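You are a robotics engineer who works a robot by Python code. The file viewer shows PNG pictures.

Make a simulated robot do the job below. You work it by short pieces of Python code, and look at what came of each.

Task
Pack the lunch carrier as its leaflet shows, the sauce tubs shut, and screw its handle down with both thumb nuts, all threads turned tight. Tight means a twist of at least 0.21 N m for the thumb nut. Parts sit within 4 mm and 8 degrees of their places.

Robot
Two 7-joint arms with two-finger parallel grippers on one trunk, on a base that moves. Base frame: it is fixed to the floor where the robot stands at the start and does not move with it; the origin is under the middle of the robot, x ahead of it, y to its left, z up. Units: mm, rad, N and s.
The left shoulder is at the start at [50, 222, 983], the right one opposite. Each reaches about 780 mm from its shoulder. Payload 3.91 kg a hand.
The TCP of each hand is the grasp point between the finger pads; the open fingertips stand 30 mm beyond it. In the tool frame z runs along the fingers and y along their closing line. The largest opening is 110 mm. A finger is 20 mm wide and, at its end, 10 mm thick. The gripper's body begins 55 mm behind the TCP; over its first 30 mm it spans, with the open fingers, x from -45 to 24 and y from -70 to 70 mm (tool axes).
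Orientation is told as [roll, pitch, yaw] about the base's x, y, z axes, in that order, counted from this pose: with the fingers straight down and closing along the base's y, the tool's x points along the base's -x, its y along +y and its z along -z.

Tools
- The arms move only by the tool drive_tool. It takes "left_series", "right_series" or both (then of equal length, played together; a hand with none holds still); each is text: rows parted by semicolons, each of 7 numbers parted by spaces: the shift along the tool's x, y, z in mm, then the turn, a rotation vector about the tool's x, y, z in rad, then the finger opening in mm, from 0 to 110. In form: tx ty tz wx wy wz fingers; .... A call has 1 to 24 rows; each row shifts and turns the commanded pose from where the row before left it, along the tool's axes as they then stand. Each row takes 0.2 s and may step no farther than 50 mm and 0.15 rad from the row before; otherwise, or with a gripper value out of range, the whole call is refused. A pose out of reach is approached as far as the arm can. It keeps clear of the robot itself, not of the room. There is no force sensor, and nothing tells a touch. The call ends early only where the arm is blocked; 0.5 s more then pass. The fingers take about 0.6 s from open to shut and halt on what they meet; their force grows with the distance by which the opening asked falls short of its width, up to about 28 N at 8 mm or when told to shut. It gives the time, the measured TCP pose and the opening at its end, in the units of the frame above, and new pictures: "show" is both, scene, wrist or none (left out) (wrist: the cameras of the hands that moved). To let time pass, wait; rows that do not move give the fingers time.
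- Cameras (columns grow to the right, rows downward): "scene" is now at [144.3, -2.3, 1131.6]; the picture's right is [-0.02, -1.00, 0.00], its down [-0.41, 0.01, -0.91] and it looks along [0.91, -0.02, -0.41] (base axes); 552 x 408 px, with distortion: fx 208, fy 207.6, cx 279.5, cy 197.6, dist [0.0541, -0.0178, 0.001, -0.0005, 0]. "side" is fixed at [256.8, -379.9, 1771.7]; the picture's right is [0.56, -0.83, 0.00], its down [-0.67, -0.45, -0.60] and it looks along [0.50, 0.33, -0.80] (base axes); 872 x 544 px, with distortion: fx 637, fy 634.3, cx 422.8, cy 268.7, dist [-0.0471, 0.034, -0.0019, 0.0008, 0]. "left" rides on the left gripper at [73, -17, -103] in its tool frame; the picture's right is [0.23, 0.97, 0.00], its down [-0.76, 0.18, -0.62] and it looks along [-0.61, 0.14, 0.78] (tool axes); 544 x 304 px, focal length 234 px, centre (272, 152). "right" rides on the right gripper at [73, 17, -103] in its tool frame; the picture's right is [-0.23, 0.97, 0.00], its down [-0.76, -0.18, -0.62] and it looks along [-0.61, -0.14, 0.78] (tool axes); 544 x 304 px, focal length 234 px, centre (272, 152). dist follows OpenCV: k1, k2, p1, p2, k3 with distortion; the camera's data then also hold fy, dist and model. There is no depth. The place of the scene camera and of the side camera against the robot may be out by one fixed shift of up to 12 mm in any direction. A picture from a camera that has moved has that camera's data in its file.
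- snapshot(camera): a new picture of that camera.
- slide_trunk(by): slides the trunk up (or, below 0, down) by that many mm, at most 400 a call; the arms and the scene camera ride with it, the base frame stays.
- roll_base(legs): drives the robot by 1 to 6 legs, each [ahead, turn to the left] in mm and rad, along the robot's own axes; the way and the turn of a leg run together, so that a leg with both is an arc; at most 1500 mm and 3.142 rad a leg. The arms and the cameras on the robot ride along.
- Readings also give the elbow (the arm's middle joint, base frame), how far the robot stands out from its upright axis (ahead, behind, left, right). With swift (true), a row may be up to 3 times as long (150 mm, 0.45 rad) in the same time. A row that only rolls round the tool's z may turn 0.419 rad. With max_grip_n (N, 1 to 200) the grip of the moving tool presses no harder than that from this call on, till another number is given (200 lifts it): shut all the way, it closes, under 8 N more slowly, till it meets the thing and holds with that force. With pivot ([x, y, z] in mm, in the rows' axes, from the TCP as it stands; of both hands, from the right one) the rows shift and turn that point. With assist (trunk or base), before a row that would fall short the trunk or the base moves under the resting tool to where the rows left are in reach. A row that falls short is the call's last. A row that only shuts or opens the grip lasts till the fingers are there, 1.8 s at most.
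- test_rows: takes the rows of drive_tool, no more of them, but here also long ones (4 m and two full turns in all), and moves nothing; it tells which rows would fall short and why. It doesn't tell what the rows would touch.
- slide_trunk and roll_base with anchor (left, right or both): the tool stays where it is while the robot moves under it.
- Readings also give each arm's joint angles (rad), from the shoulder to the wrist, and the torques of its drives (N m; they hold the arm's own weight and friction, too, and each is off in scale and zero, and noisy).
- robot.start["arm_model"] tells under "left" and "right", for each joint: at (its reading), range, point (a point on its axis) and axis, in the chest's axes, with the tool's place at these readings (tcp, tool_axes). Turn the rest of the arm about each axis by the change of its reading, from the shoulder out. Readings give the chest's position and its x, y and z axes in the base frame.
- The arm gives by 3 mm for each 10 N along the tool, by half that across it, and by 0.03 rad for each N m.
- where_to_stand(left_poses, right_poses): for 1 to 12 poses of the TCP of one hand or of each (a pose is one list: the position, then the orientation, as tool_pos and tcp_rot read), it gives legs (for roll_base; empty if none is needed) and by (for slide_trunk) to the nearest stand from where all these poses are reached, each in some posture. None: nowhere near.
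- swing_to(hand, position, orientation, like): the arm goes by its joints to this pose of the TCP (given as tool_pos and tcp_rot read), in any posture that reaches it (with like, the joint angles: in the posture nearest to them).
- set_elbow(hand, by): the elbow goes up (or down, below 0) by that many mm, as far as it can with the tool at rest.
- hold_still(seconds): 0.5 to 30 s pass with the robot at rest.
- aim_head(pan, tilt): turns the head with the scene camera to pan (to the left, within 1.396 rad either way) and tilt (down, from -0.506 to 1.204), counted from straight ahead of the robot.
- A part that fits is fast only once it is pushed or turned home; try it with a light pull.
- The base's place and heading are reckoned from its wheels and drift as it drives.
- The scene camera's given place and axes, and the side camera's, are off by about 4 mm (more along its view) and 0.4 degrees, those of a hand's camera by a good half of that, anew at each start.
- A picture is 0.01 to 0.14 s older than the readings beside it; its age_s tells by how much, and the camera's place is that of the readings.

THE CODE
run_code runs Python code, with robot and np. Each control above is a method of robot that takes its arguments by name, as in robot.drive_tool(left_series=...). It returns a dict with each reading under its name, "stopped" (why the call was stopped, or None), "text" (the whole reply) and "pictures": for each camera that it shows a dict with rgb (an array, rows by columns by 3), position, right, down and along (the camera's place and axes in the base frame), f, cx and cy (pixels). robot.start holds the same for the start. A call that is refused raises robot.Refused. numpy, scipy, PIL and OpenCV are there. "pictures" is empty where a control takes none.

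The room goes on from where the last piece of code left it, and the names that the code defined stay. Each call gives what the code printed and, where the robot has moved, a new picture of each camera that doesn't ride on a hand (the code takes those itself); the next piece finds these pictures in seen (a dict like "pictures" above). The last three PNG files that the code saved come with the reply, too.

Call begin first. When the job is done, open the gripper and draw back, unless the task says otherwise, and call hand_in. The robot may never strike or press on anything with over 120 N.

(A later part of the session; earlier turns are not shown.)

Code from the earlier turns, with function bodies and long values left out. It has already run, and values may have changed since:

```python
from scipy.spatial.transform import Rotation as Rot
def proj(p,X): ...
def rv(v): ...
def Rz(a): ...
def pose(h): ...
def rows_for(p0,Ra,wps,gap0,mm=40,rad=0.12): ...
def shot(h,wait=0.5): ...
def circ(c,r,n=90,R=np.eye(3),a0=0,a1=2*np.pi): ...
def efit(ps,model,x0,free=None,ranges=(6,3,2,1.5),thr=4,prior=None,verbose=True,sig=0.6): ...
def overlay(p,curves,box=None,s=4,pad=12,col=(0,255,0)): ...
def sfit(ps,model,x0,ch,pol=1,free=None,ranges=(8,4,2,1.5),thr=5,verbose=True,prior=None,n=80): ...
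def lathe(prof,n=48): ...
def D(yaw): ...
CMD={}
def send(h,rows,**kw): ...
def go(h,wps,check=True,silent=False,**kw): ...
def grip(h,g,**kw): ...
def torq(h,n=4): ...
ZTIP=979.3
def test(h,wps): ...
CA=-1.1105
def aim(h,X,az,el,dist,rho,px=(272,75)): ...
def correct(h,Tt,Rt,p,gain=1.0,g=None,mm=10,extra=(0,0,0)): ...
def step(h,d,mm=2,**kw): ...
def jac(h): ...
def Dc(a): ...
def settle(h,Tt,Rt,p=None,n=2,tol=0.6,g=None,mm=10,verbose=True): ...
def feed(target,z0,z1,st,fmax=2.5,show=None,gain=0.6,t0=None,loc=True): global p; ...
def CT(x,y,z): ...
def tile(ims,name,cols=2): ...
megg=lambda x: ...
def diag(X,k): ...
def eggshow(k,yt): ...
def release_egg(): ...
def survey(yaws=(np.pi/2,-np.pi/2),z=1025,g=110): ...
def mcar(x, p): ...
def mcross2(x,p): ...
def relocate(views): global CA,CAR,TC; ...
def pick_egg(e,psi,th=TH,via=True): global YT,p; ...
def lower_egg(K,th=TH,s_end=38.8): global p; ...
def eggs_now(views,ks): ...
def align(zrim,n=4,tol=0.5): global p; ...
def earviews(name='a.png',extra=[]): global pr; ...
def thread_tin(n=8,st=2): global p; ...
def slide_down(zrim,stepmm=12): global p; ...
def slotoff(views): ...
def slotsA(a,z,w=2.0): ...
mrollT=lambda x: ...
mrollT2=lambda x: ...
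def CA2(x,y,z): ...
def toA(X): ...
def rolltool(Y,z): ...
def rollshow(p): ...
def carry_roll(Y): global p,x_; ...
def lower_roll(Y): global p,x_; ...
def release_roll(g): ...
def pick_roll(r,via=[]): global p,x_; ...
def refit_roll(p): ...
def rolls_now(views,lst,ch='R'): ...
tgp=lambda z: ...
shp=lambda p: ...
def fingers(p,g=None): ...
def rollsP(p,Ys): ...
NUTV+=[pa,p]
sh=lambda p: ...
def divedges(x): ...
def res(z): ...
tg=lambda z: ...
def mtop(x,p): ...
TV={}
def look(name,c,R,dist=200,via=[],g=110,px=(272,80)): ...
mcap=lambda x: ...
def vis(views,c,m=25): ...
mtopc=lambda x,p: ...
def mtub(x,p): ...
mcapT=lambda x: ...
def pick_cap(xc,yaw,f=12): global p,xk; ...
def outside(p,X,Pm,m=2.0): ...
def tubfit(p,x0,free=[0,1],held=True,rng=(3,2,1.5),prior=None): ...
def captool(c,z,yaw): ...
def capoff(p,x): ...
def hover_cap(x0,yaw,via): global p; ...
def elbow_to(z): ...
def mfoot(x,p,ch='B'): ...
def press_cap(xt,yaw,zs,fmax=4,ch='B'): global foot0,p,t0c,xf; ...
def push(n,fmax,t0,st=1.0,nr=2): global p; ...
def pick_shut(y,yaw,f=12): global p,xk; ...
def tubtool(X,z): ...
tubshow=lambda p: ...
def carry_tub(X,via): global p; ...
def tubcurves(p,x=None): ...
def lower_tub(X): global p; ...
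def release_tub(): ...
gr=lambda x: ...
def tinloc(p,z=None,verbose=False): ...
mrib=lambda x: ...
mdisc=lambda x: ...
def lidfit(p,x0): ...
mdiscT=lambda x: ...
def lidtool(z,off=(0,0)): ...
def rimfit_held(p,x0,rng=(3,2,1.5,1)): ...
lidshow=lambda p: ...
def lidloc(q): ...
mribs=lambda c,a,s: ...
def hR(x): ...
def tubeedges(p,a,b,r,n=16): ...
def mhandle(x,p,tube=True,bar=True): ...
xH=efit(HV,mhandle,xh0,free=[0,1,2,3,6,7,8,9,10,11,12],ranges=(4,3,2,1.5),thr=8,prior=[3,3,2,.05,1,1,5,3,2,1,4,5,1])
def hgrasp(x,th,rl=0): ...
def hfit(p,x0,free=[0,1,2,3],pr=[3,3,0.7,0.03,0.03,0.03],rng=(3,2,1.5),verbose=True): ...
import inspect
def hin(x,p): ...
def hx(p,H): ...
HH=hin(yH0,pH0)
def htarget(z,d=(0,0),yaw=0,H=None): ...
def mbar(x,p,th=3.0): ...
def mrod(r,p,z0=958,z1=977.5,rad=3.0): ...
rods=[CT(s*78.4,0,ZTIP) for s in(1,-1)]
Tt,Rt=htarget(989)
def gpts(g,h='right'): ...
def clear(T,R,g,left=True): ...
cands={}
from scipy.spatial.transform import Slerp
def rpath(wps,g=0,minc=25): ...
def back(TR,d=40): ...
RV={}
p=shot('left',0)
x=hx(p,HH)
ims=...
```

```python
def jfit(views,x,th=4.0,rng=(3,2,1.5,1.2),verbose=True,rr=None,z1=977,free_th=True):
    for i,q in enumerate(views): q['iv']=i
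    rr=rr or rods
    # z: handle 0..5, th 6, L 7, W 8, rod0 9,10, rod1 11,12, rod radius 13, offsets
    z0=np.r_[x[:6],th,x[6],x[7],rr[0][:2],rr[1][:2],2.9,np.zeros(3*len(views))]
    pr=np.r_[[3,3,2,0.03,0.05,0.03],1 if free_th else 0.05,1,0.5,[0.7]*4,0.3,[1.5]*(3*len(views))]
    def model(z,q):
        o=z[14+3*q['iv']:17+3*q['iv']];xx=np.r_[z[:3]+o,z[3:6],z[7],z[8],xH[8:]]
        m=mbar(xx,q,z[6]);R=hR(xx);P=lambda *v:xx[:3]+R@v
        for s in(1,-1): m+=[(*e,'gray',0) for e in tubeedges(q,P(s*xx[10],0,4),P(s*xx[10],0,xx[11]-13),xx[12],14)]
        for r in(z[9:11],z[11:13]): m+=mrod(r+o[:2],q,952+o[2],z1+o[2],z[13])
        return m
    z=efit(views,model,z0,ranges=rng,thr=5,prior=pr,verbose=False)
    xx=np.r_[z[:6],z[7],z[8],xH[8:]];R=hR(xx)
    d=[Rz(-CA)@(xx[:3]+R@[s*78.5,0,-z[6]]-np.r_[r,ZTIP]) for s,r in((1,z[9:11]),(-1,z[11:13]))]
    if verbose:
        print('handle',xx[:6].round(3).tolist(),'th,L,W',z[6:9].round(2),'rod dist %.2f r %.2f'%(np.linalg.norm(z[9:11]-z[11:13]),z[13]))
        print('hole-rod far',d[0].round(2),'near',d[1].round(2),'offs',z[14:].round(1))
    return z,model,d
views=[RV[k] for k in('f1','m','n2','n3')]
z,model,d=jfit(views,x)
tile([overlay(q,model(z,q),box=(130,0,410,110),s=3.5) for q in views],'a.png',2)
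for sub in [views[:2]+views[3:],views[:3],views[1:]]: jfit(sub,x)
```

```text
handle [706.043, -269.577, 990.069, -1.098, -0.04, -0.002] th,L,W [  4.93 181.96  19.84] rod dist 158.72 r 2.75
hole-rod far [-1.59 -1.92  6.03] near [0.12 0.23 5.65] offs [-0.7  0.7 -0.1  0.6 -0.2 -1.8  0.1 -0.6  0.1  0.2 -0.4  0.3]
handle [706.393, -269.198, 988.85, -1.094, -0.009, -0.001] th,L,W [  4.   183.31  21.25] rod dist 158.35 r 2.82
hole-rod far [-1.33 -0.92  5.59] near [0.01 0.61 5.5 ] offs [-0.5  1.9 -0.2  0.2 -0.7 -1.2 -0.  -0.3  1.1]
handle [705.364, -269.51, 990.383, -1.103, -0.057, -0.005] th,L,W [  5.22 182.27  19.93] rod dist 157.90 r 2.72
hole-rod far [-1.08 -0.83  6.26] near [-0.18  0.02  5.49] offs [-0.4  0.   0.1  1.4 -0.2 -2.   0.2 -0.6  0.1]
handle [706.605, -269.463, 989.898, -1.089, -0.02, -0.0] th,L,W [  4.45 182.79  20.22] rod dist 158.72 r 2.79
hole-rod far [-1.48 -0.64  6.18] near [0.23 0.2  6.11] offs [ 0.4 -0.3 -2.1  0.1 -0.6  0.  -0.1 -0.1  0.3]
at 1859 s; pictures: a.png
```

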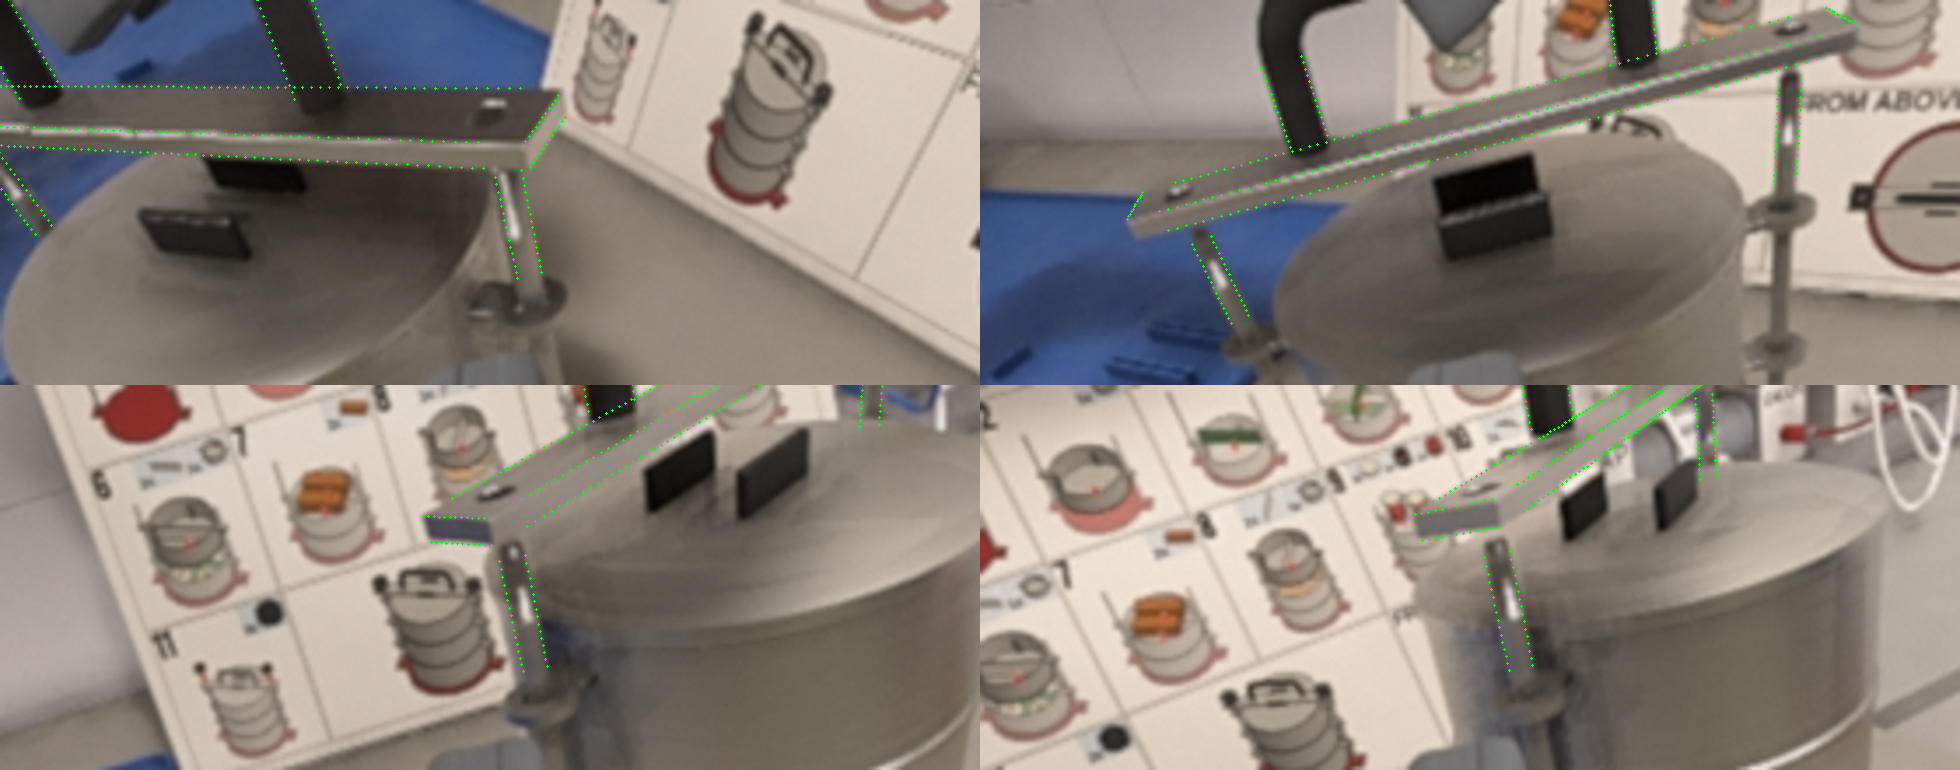

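```python
DH=np.array([0.6+0.2,0.35-0.3]);YH=0.008+0.003   # relative to the nominal target (the hand stood 0.2/-0.3 off it)
e=Rz(-CA)@(p['T']-Tt);w=Rot.from_matrix(p['R']@Rt.T).as_rotvec();print('stood at',e,w)
DH=e[:2]+[0.6,0.35];YH=w[2]+0.008;print(DH,YH)
Tt,Rt=htarget(985.5,DH,YH)
p=settle('left',Tt,Rt,p,n=3,tol=0.5,mm=2)
RV={}
RV['n3']=shot('right',0)
rpath([back(cands['n3'],15),back(cands['n2'],25),back(cands['m'],25),cands['m']]);RV['m']=shot('right')
rpath([back(cands['m'],25),back(cands['f1'],25),cands['f1']]);RV['f1']=shot('right')
rpath([back(cands['f1'],15),back(cands['f3'],15),cands['f3']]);RV['f3']=shot('right')
p=shot('left',0);x=hx(p,HH);print(Rz(-CA)@(p['T']-Tt))
views=[RV[k] for k in('f1','m','f3','n3')]
z,model,d=jfit(views,x+np.r_[0,0,1,np.zeros(10)],th=4.8,z1=970)
tile([overlay(q,model(z,q),box=(130,0,410,110),s=3.5) for q in views],'a.png',2)
for sub in [views[:2]+views[3:],views[:3],views[1:]]: jfit(sub,x+np.r_[0,0,1,np.zeros(10)],th=4.8,z1=970)
```

```text
stood at [0.33 0.18 0.17] [-0.  0. -0.]
[0.93 0.53] 0.004766522747295807
settled, lacks [-0.95 -0.93  0.15] [2.3 0.8 0.3]
clearance [ 33  88 899]
r xyz [ 585.6 -316.7  979.1] err [1.7 1.4 0.9] [ 2. -3. -7.] gap 0.0 q [ 1.22  0.89 -1.54  1.97 -0.22  0.09 -1.67] elb [ 198. -445. 1048.] 
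clearance [ 30  87 940]
r xyz [ 687.  -399.   971.5] err [0.4 1.3 0.1] [ 3. -1. -1.] gap 0.0 q [ 1.41  0.22 -1.58  0.56 -0.3   1.33 -1.68] elb [ 380. -365. 1068.] 
clearance [ 30  69 942]
r xyz [ 672.7 -384.5 1007.4] err [ 0.2  0.9 -0.4] [  8.  -2. -10.] gap 0.0 q [ 1.78  0.43 -1.91  1.2  -0.52  0.83 -1.13] elb [ 329. -403. 1163.] 
[ 0.09  0.14 -0.53]
handle [707.786, -269.359, 985.705, -1.091, -0.035, -0.004] th,L,W [  5.48 181.6   19.26] rod dist 159.00 r 2.90
hole-rod far [-1.14  1.49  1.2 ] near [0.86 1.33 0.65] offs [ 0.2 -0.1 -0.6  1.3  0.6  0.1 -0.2  0.7 -0.7  4.5 -3.3  0.1]
handle [707.925, -269.206, 985.92, -1.091, -0.042, -0.003] th,L,W [  5.33 182.38  19.71] rod dist 159.23 r 2.87
hole-rod far [-1.43  0.93  1.53] near [0.8  1.39 1.06] offs [ 0.1  0.4 -1.   1.2  0.5 -0.1  2.4 -2.1  0.3]
handle [708.163, -269.322, 985.528, -1.092, -0.037, -0.004] th,L,W [  5.53 181.86  19.17] rod dist 159.67 r 1.87
hole-rod far [-0.1   3.11  1.05] near [ 2.54 -0.69  0.35] offs [-0.2 -0.1 -0.4  1.4  1.   0.1 -0.8 -0.  -0. ]
handle [707.523, -269.226, 985.836, -1.09, -0.042, -0.004] th,L,W [  5.52 181.27  19.23] rod dist 158.69 r 2.92
hole-rod far [-1.02  1.5   1.36] near [0.67 1.04 0.69] offs [ 1.2  0.3  0.1 -0.1  0.2 -0.5  4.7 -3.5 -0. ]
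at 1871 s; pictures: scene, side, a.png
```

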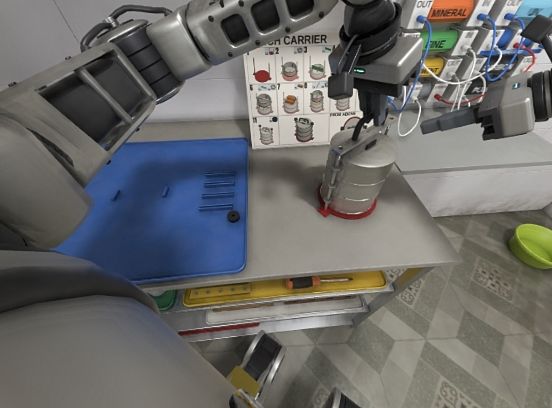

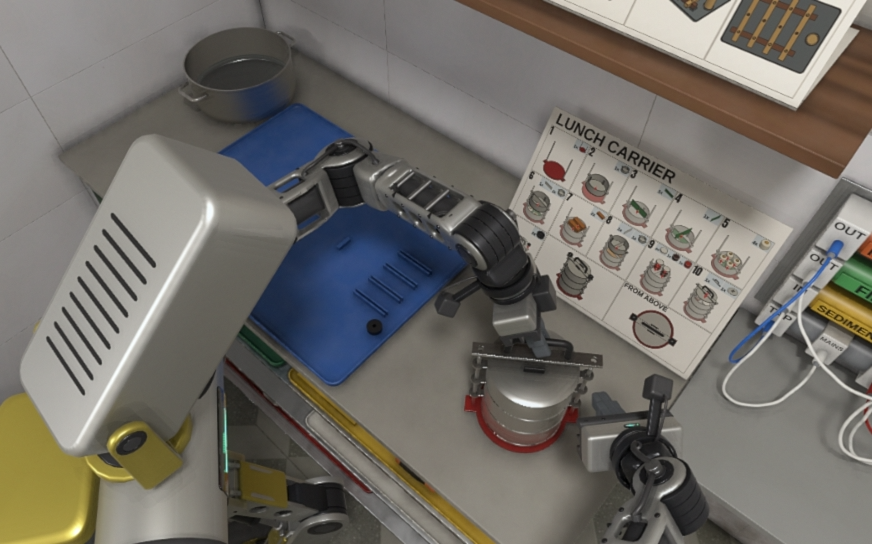

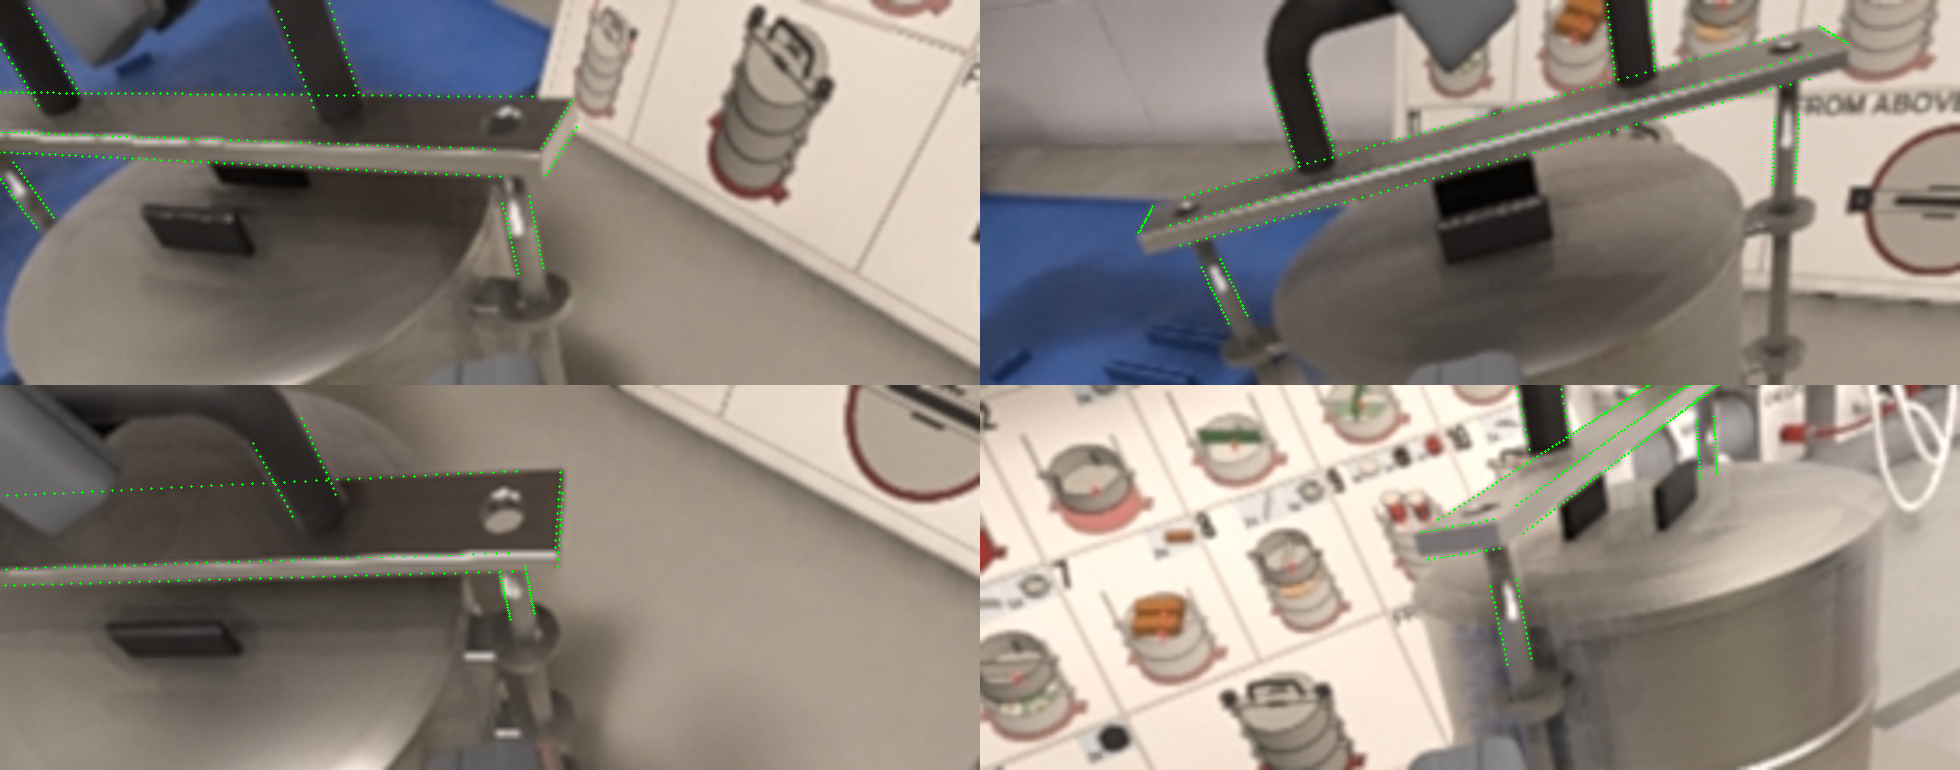

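```python
rpath([back(cands['f3'],25),back(cands['m'],25),cands['m']])
HH=(HH[0],HH[1]@rv([-0.03,0,0]))   # the bar's roll in the hand, as measured
DH=DH+[0.1,-0.6]
Tt,Rt=htarget(987,DH,YH)
p=shot('left');correct('left',Tt,Rt,p,mm=2);p=shot('left');print(Rz(-CA)@(p['T']-Tt))
p=settle('left',Tt,Rt,p,n=1,tol=0.7,mm=2)
t0=torq('left',4)
sh=lambda p:Rz(-CA)@(hx(p,HH)[:3]-CT(*DH,0))
ok=feed(lambda z:htarget(z,DH,YH),987,978,1.0,fmax=2.2,show=sh,gain=0.35,t0=t0,loc=False);print(ok)
q=shot('right',0)
tile([overlay(q,[],box=(130,0,410,110),s=6)],'a.png',1)
```

```text
clearance [ 33  69 940]
r xyz [ 585.7 -316.1  977.7] err [ 1.8  2.  -0.5] [-2. -4. -9.] gap 0.0 q [ 1.2   0.89 -1.5   1.98 -0.47  0.09 -1.43] elb [ 199. -443. 1039.] 
[0.18 0.84 0.23]
settled, lacks [ 0.14 -0.29  0.81] [-2.8 -2.6 -1.1]
z 986.0 F [-0.1  0.4  0.2] [ -0.5  -0.5 986.1]
z 985.0 F [ 0.2 -0.1  0. ] [  0.   -0.  984.8]
z 984.0 F [0.2 0.2 0. ] [  0.1  -0.  984.4]
z 983.0 F [ 0.4  0.1 -0. ] [  0.1  -0.1 982.2]
z 982.0 F [ 0.4 -0.1 -0.1] [  0.1   0.8 981.7]
z 981.0 F [-0.5  0.3  0.4] [  0.2  -0.5 981.6]
z 980.0 F [-0.2  0.2  0. ] [ -0.3  -0.2 979.6]
z 979.0 F [-0.  -0.1  0.2] [ -0.1   0.1 979.8]
z 978.0 F [ 0.2 -0.  -0.2] [  0.7  -0.  977.8]
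True
at 1891 s; pictures: scene, side, a.png
```

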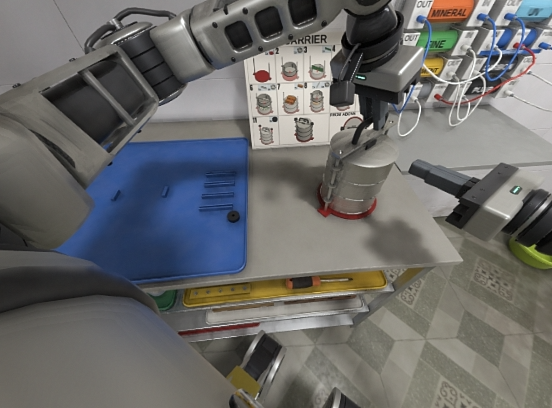

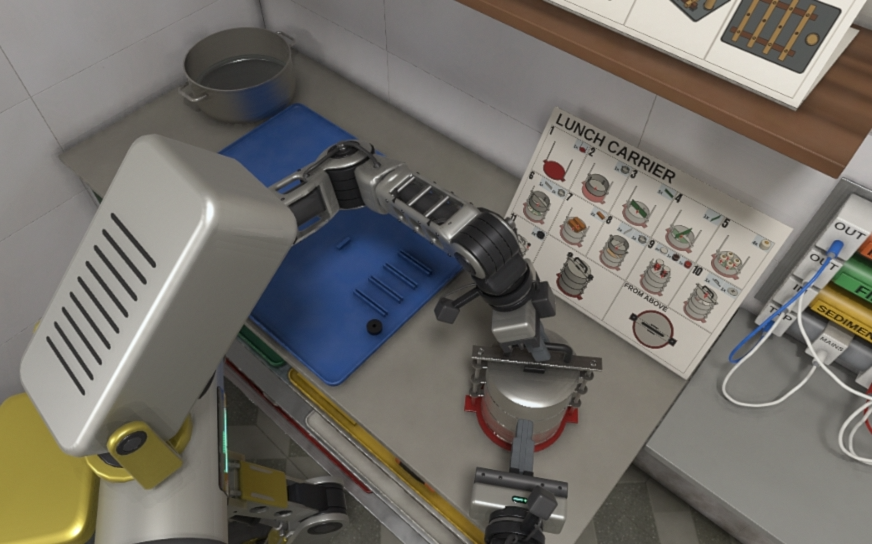

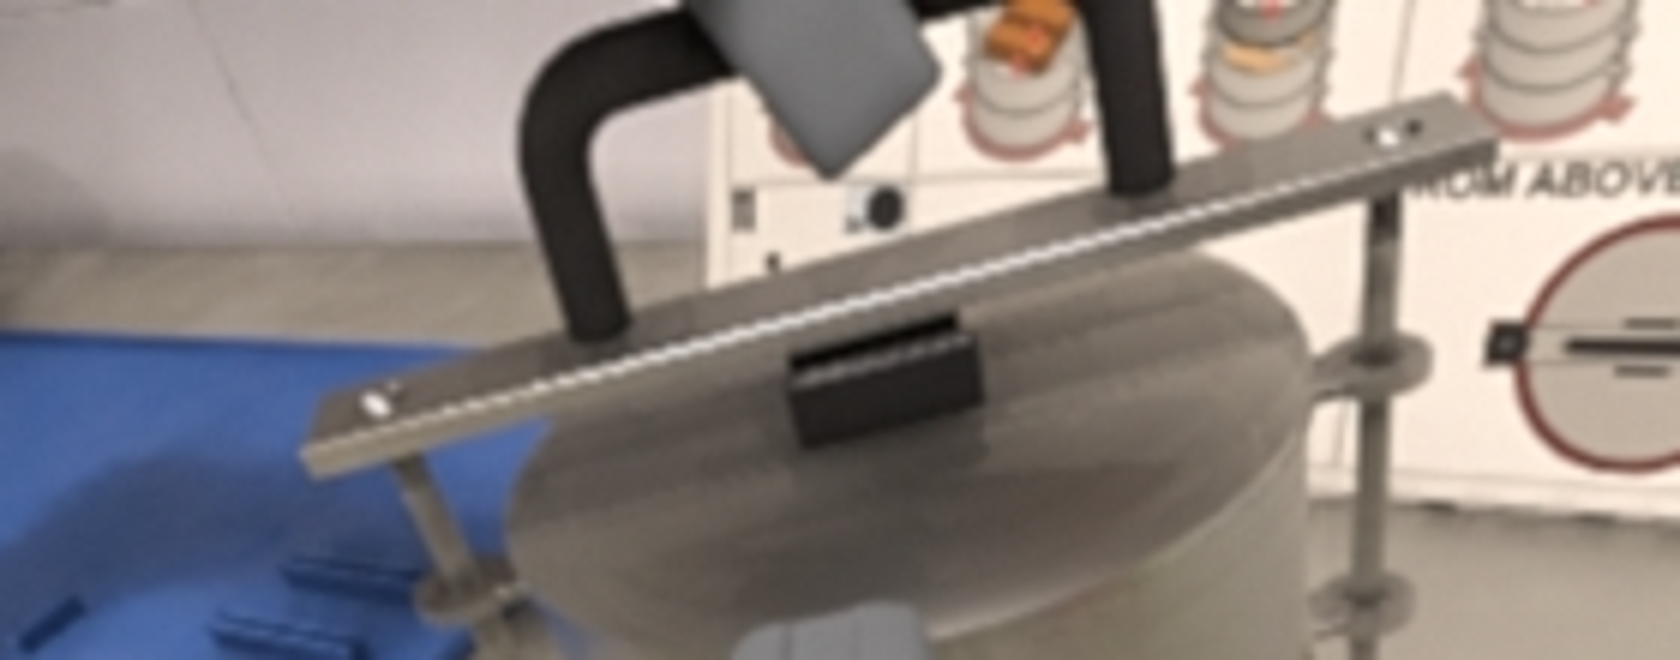

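```python
ok=feed(lambda z:htarget(z,DH,YH),978,962,1.0,fmax=2.0,show=sh,gain=0.2,t0=t0,loc=False);print(ok)
q=shot('right',0)
tile([overlay(q,[],box=(130,0,410,110),s=6)],'a.png',1)
```

```text
z 977.0 F [ 0.4 -0.2 -0.1] [ -1.4  -0.9 977.5]
z 976.0 F [ 0.5  0.1 -0.2] [  0.3   0.7 976.1]
z 975.0 F [ 0.2 -0.1 -0.1] [  1.1   0.2 975.1]
z 974.0 F [ 0.6  0.1 -0.2] [  0.2  -0.3 974.1]
z 973.0 F [ 0.1  0.5 -0.1] [  0.5   0.1 972.8]
z 972.0 F [ 0.6 -0.1 -0.1] [  0.3  -0.4 972.3]
z 971.0 F [ 0.1 -0.   0.1] [ -0.1  -1.1 970.4]
z 970.0 F [0.3 0.3 0. ] [  0.4  -0.9 969.8]
z 969.0 F [ 0.3  0.2 -0.2] [  0.   -0.9 968.9]
z 968.0 F [ 0.3 -0.  -0. ] [ -0.2   1.5 967.1]
z 967.0 F [ 0.3  0.2 -0.2] [ -0.5  -0.2 967.5]
z 966.0 F [ 0.7  0.3 -0.3] [ -0.6   0.4 965.6]
z 965.0 F [ 0.4 -0.   0. ] [ -0.1   0.3 964.8]
z 964.0 F [0.6 0.2 1. ] [ -0.3   0.9 964.4]
z 963.0 F [0.7 0.2 3.3] [  0.4   0.9 964.3]
False
at 1914 s; pictures: scene, side, a.png
```

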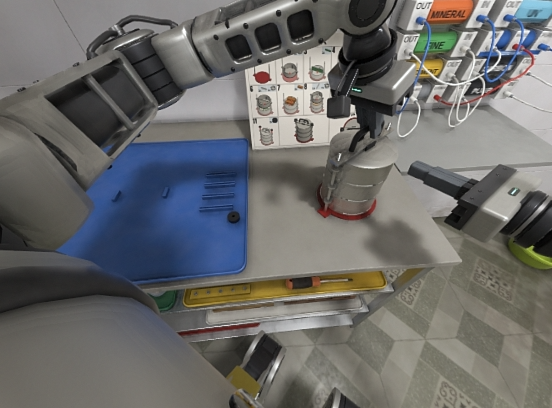

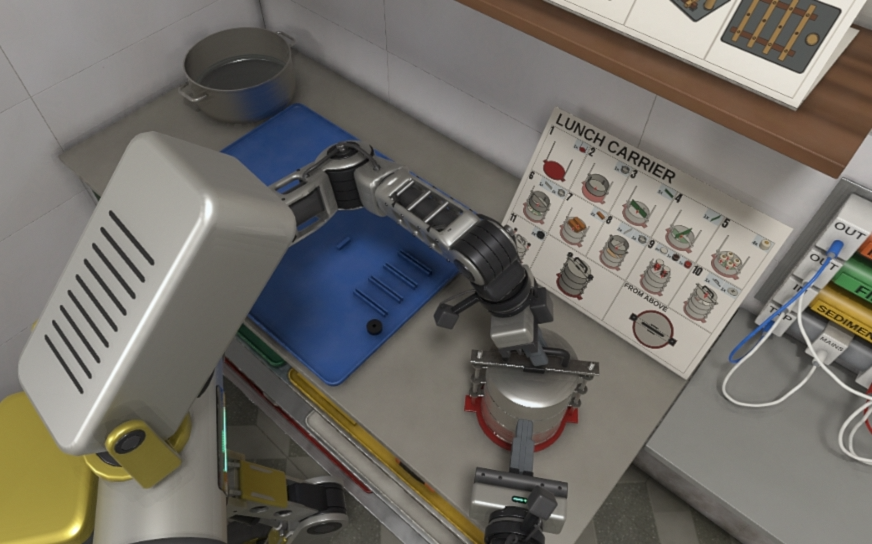

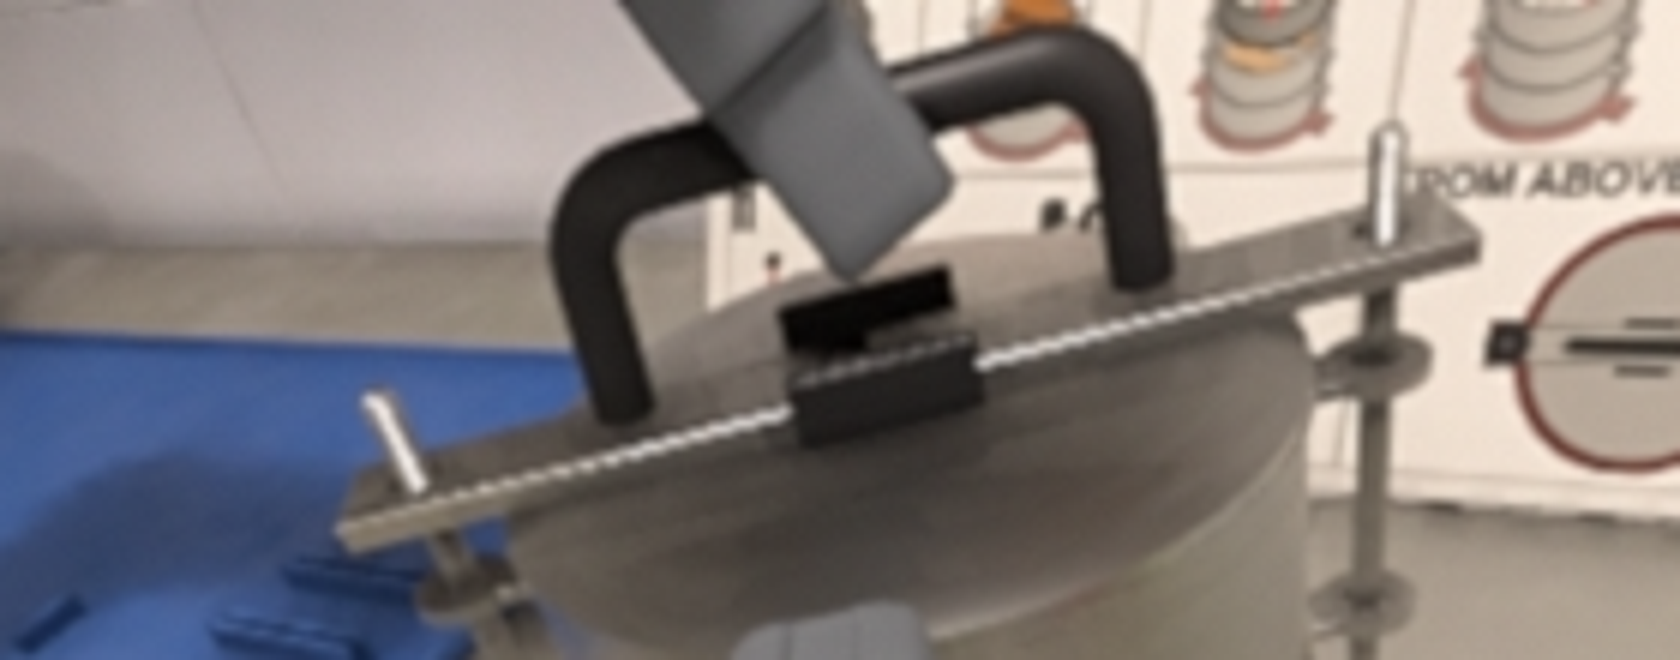

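```python
step('left',[0,0,0.8],1)
grip('left',30)
qa=shot('right')
go('left',[(CMD['left'][0]+[0,0,25]-CMD['left'][1][:,2]*10,None,30,5),(CMD['left'][0]+[0,0,70]-CMD['left'][1][:,2]*30,None,30,15)])
qb=shot('right')
x=np.r_[CT(0.5,0,965),CA,0,0,xH[6:]]
z,model,d=jfit([qb],x,th=4.8,z1=978,free_th=False)
tile([overlay(qa,[],box=(130,0,410,110),s=6),overlay(qb,model(z,qb),box=(130,0,410,110),s=6)],'a.png',1)
print([k for k in TV],len(NUTV))
```

```text
gap 30.1 
l xyz [ 698.7 -250.8 1109.4] err [-1.5  0.9 -1.5] [-1. -5.  4.] gap 30.1 q [ 1.65  0.59 -1.13  1.72  1.45 -1.67  0.79] elb [ 733.  176. 1147.] 
handle [706.432, -270.005, 964.689, -1.106, -0.071, -0.001] th,L,W [  4.8  181.95  26.27] rod dist 156.69 r 1.13
hole-rod far [  1.02  -0.87 -19.33] near [  0.72   0.88 -19.47] offs [ 0.7  0.7 -0.1]
['brown', 'caps', 'c1', 'red', 'c2', 'lidA', 'lidB', 'lidC', 'hA', 'hB', 'hC'] 4
at 1918 s; pictures: scene, side, a.png
```

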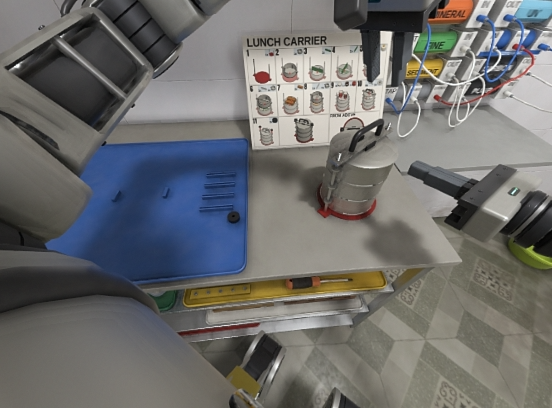

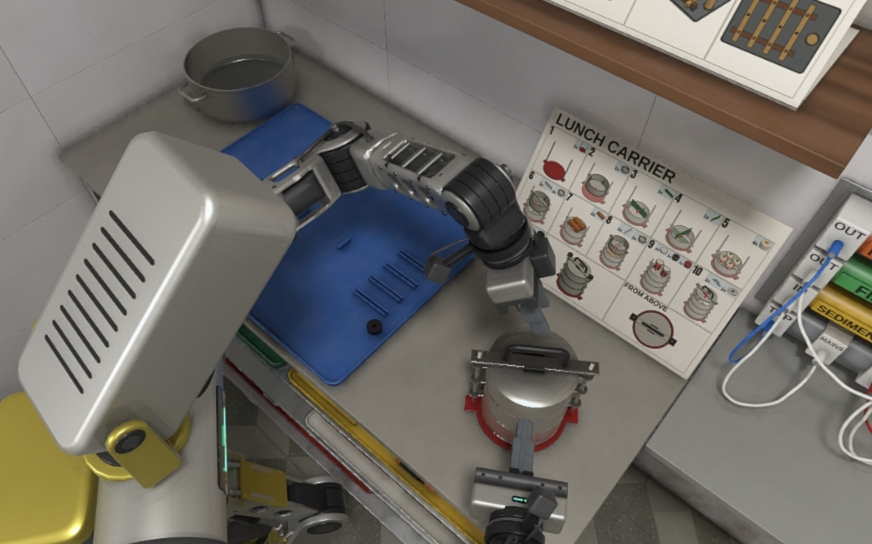

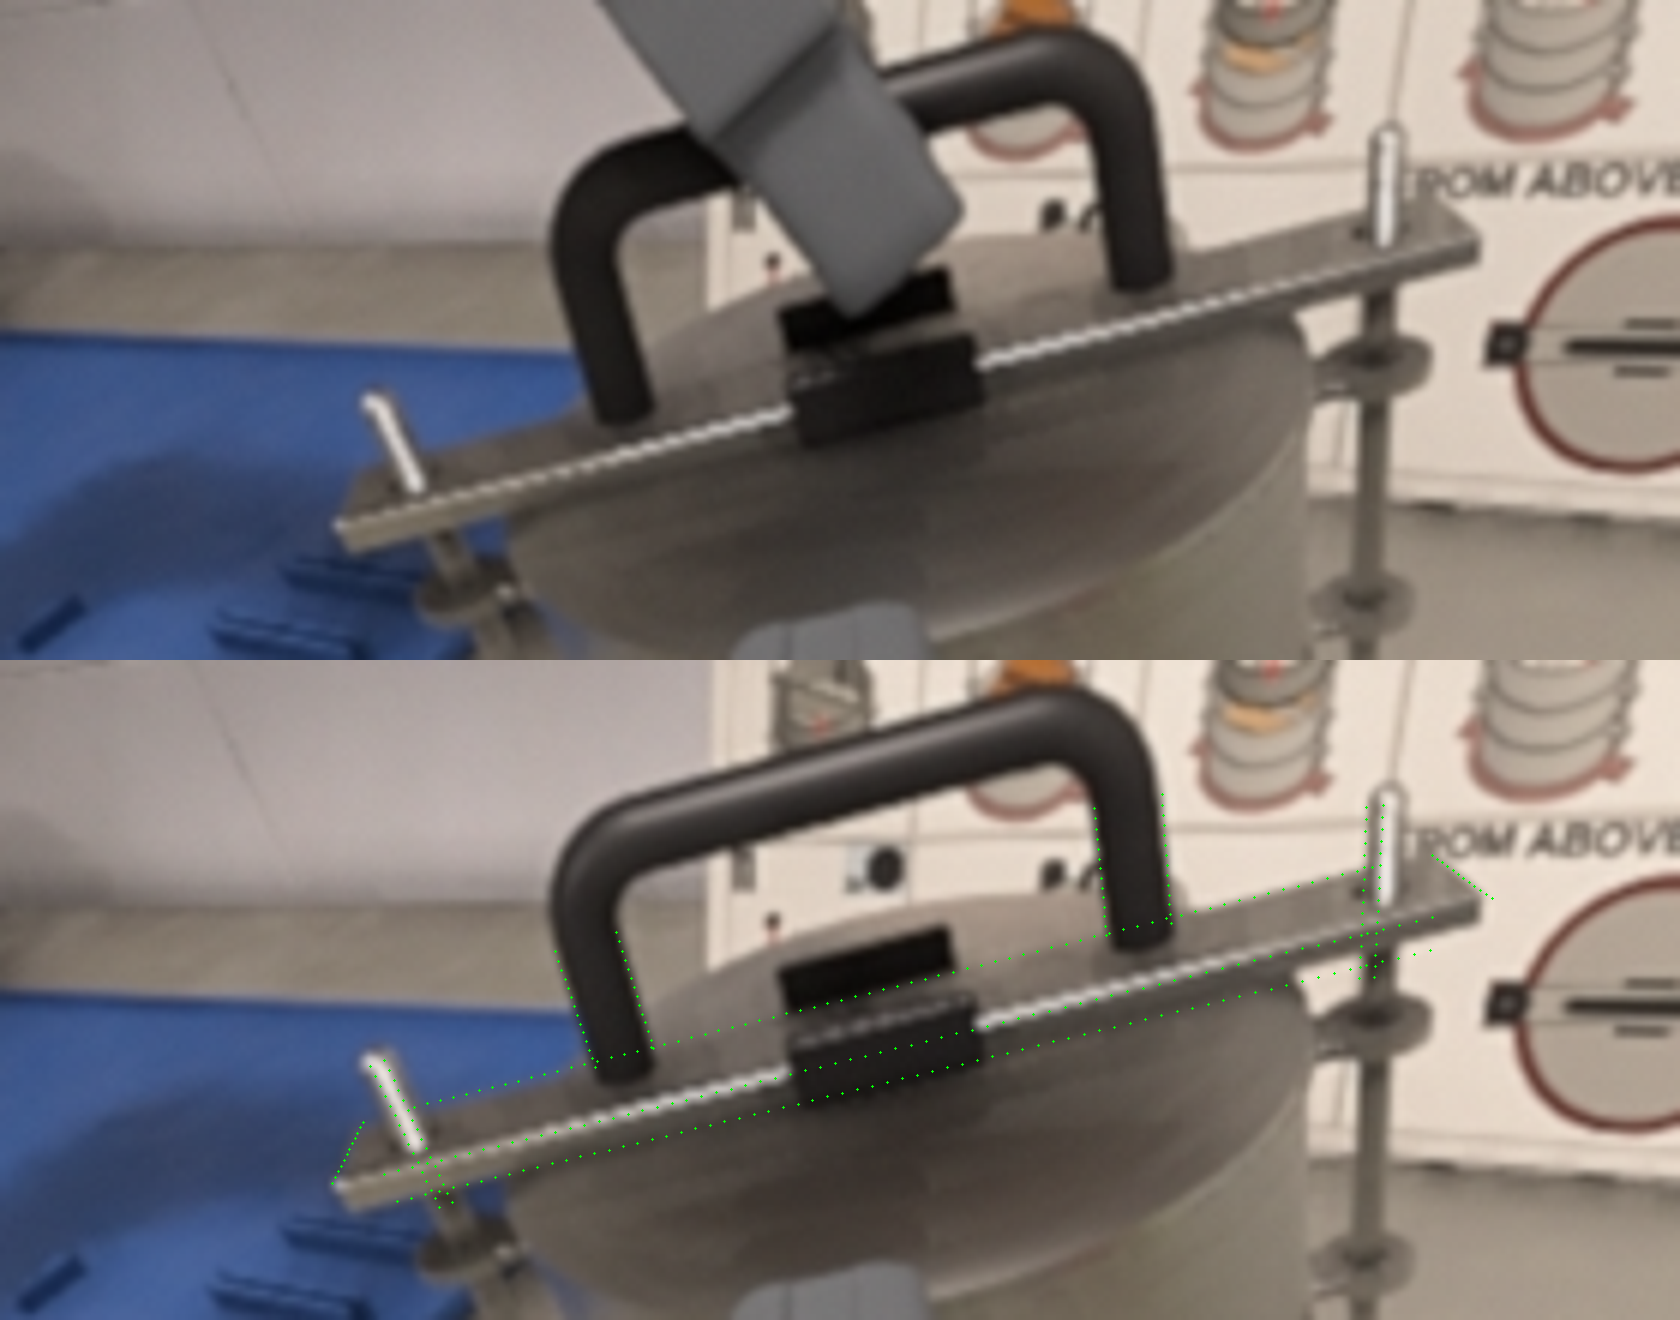

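```python
ims=[]
for q in (NUTV.values() if isinstance(NUTV,dict) else NUTV):
    u=proj(q,[691.1,16.5,812])[0];print(u,np.linalg.norm(np.array([691.1,16.5,812])-q['position']),q['position'])
    b=(int(u[0]-35),int(u[1]-30),int(u[0]+35),int(u[1]+30));ims.append(overlay(q,[],box=b,s=12))
tile(ims,'a.png',2)
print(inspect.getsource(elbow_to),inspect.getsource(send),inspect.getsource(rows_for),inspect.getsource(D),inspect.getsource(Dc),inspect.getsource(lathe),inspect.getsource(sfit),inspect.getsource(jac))
```

```text
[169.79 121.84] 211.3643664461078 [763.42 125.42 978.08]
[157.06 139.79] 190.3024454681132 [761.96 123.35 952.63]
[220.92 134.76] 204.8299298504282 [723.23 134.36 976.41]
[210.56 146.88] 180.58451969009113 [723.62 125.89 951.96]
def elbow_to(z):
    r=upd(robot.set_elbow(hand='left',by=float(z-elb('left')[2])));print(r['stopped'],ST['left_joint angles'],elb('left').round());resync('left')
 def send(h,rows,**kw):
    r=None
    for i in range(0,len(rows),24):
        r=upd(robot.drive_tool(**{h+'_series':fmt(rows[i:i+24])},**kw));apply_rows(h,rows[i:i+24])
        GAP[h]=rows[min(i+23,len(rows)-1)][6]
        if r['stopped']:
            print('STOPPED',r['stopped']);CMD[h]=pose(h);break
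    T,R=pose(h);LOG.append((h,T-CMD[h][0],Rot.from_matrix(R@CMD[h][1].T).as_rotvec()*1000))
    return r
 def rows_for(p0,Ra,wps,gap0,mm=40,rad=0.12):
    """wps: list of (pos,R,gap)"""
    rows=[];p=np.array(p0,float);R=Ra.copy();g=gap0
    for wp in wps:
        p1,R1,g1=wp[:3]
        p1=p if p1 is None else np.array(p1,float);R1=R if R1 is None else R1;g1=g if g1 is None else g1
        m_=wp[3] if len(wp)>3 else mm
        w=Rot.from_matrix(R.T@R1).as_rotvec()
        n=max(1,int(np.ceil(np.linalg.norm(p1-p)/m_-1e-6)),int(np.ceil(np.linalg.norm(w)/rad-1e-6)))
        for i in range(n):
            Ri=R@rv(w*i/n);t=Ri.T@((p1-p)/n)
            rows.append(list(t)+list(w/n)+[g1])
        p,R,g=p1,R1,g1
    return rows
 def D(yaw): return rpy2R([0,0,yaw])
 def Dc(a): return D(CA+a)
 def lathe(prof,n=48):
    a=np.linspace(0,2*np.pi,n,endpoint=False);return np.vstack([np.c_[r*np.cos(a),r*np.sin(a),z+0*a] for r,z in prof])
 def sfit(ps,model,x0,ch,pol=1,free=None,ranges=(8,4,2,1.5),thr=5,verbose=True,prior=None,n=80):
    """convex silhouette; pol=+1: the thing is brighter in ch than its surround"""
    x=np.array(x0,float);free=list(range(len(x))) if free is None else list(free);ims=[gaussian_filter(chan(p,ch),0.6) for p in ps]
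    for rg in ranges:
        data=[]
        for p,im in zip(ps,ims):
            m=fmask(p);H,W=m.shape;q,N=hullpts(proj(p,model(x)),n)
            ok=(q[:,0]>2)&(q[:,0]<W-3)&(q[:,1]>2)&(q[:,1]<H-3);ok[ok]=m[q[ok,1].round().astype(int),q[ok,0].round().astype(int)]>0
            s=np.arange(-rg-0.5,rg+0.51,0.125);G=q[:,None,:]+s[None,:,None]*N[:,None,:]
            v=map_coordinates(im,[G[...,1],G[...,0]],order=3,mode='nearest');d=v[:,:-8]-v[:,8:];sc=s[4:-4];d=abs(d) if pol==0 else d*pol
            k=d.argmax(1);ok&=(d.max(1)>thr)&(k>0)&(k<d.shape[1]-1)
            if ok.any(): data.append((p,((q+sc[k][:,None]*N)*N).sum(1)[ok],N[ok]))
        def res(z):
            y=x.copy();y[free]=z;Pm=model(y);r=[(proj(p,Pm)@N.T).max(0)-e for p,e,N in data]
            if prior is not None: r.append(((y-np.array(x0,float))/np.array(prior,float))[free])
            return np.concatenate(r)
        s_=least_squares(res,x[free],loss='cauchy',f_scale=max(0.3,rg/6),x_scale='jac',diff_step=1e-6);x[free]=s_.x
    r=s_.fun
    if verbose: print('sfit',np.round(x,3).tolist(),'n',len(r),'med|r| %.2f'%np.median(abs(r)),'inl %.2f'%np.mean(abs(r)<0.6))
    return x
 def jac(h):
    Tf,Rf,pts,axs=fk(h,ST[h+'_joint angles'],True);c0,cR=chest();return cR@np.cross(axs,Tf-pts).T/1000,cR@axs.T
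at 1918 s; pictures: a.png
```

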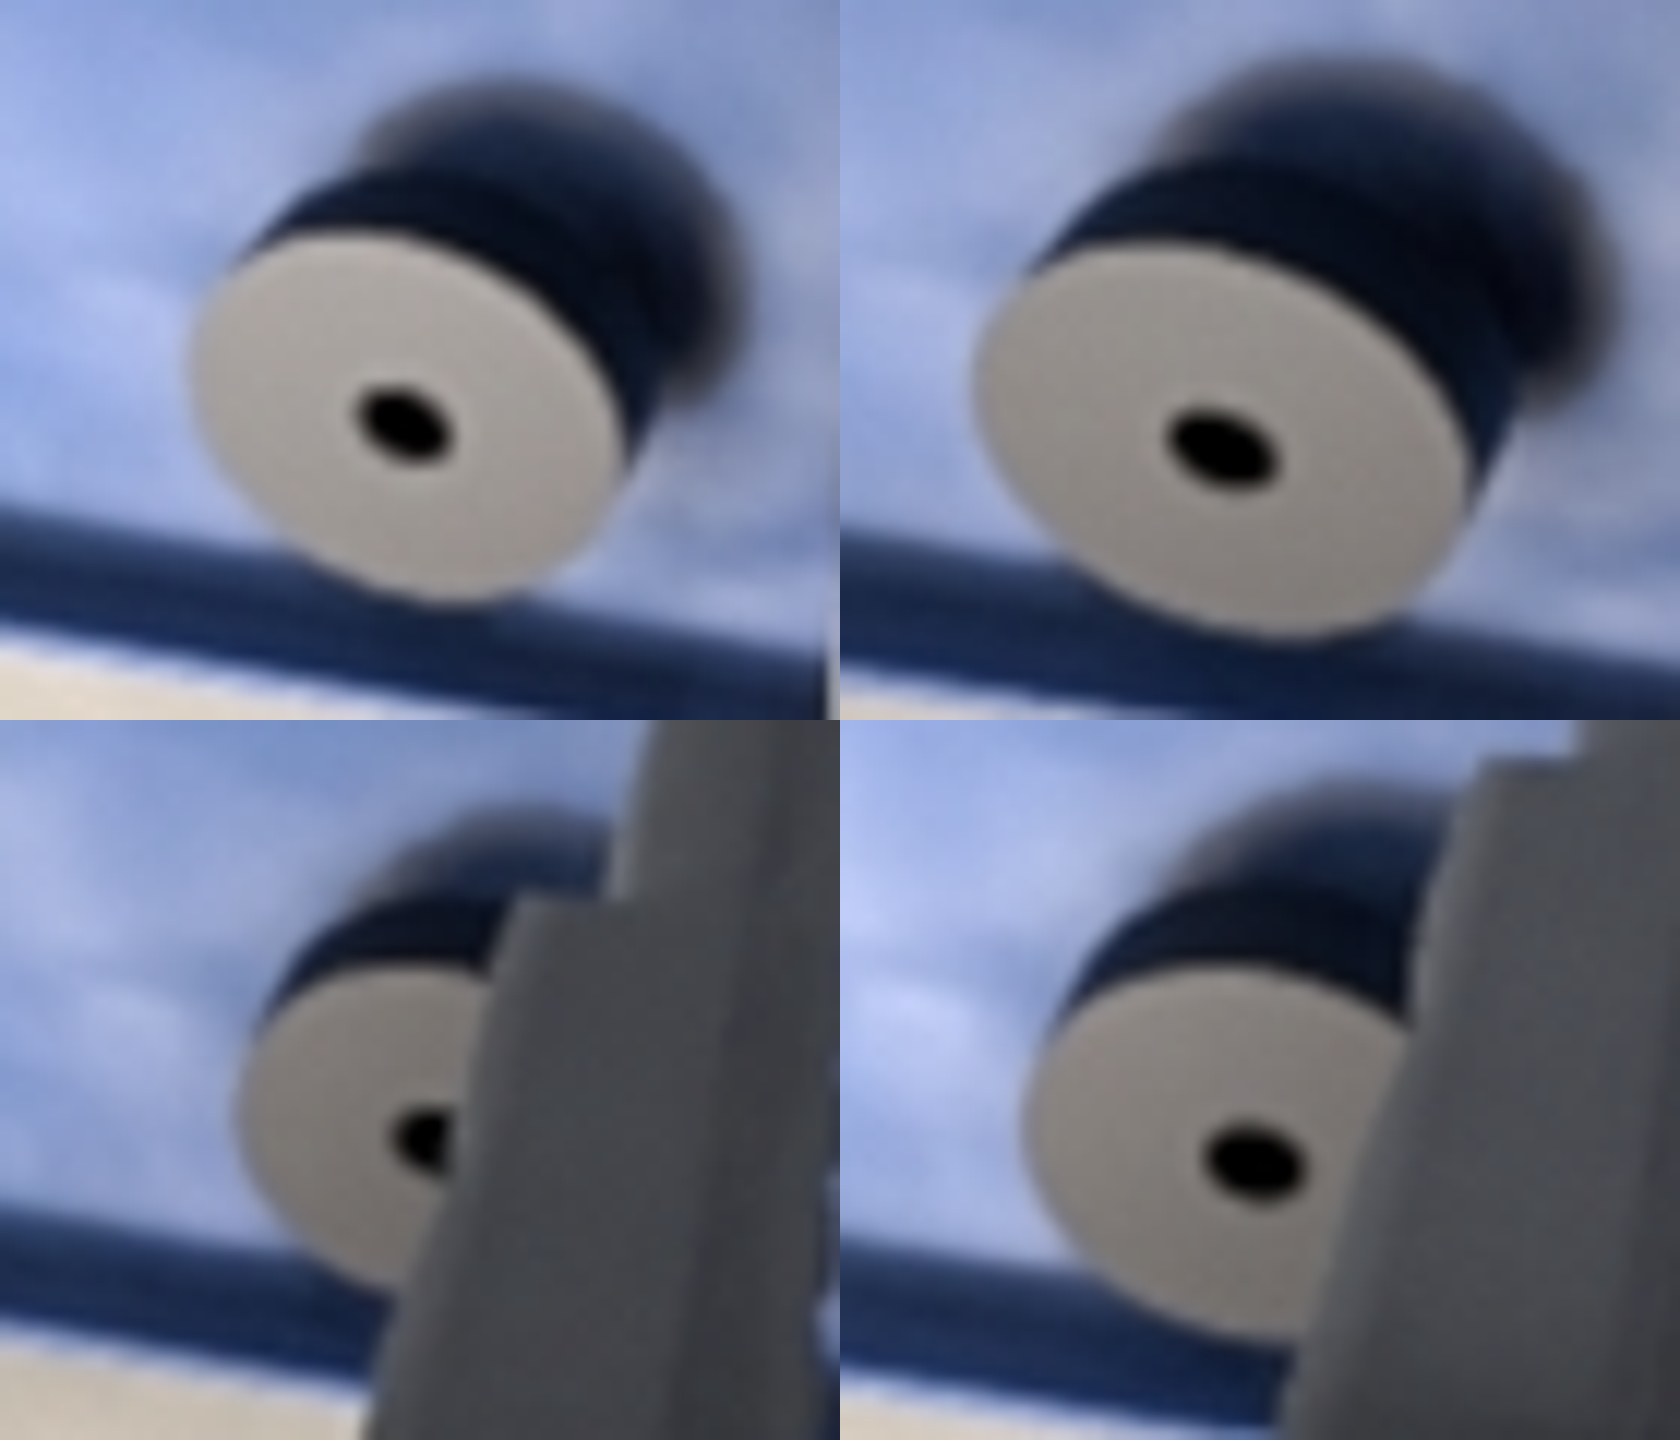

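```python
RODV=[]
for X,a in [(-78.7,0.0),(-78.7,1.57),(-78.7,-1.57),(78.7,-1.57),(78.7,-3.0),(78.7,1.57)]:
    print(X,a,test('left',[(CT(X,0,1050),Dc(a/2),40),(CT(X,0,1050),Dc(a),40)])[:100])
def turnto(T,a0,a1,g,mm=40):
    n=max(1,int(np.ceil(abs(a1-a0)/1.5)));T0=CMD['left'][0]
    return [(T0+(T-T0)*i/n,Dc(a0+(a1-a0)*i/n),g,mm) for i in range(1,n+1)]
go('left',[(CT(-40,0,1100),Dc(0),60),(CT(-78.7,0,1050),Dc(0),60,20)]);a0=0
for X,a in [(-78.7,0.0),(-78.7,1.57),(-78.7,-1.57),(78.7,-1.57),(78.7,-3.0),(78.7,1.57)]:
    go('left',turnto(CT(X,0,1050),a0,a,60));a0=a;RODV.append(shot('left'))
ims=[]
for q,s in zip(RODV,[-1,-1,-1,1,1,1]):
    u=proj(q,CT(s*78.7,0,972))[0];ims.append(overlay(q,[circ(CT(s*78.7,0,ZTIP),2.5,12)],box=(int(u[0]-40),int(u[1]-35),int(u[0]+40),int(u[1]+35)),s=8))
tile(ims,'a.png',3)
```

```text
-78.7 0.0 every row is in reach
-78.7 1.57 every row is in reach
-78.7 -1.57 every row is in reach
78.7 -1.57 every row is in reach
78.7 -3.0 every row is in reach
78.7 1.57 every row is in reach
l xyz [ 668.2 -197.5 1047.6] err [-1.5  1.9 -2.4] [ 3. -2. -4.] gap 59.9 q [ 1.82  0.58 -1.5   1.7   1.81 -1.75  0.81] elb [ 728.  175. 1182.] 
l xyz [ 668.4 -197.5 1047.8] err [-1.3  1.9 -2.2] [ 4. -1. -4.] gap 59.9 q [ 1.82  0.58 -1.5   1.69  1.81 -1.75  0.8 ] elb [ 728.  175. 1182.] 
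l xyz [ 669.1 -198.6 1048. ] err [-0.6  0.8 -2. ] [ 6. -4. -5.] gap 59.9 q [ 1.92  0.58 -1.62  1.69  1.87 -1.68  2.35] elb [ 719.  180. 1205.] 
l xyz [ 669.3 -198.8 1048.1] err [-0.4  0.6 -1.9] [ 1. -3. -4.] gap 59.9 q [ 1.77  0.58 -1.42  1.69  1.77 -1.8  -0.76] elb [ 726.  171. 1168.] 
l xyz [ 739.1 -339.3 1047.8] err [-2.6  0.1 -2.2] [3. 1. 1.] gap 59.9 q [ 1.77  0.02 -1.49  0.6   1.61 -1.79 -1.31] elb [ 667.   21. 1177.] 
l xyz [ 740.2 -337.8 1048.6] err [-1.5  1.6 -1.4] [ 1. -1. -4.] gap 59.9 q [ 1.77  0.03 -1.48  0.61  1.6  -1.79 -2.74] elb [ 667.   22. 1174.] 
l xyz [ 740.5 -338.7 1047. ] err [-1.2  0.7 -3. ] [ 2. -4. -1.] gap 59.9 q [ 1.79  0.02 -1.54  0.59  1.66 -1.78  1.82] elb [ 663.   20. 1181.]
at 1946 s; pictures: scene, side, a.png
```

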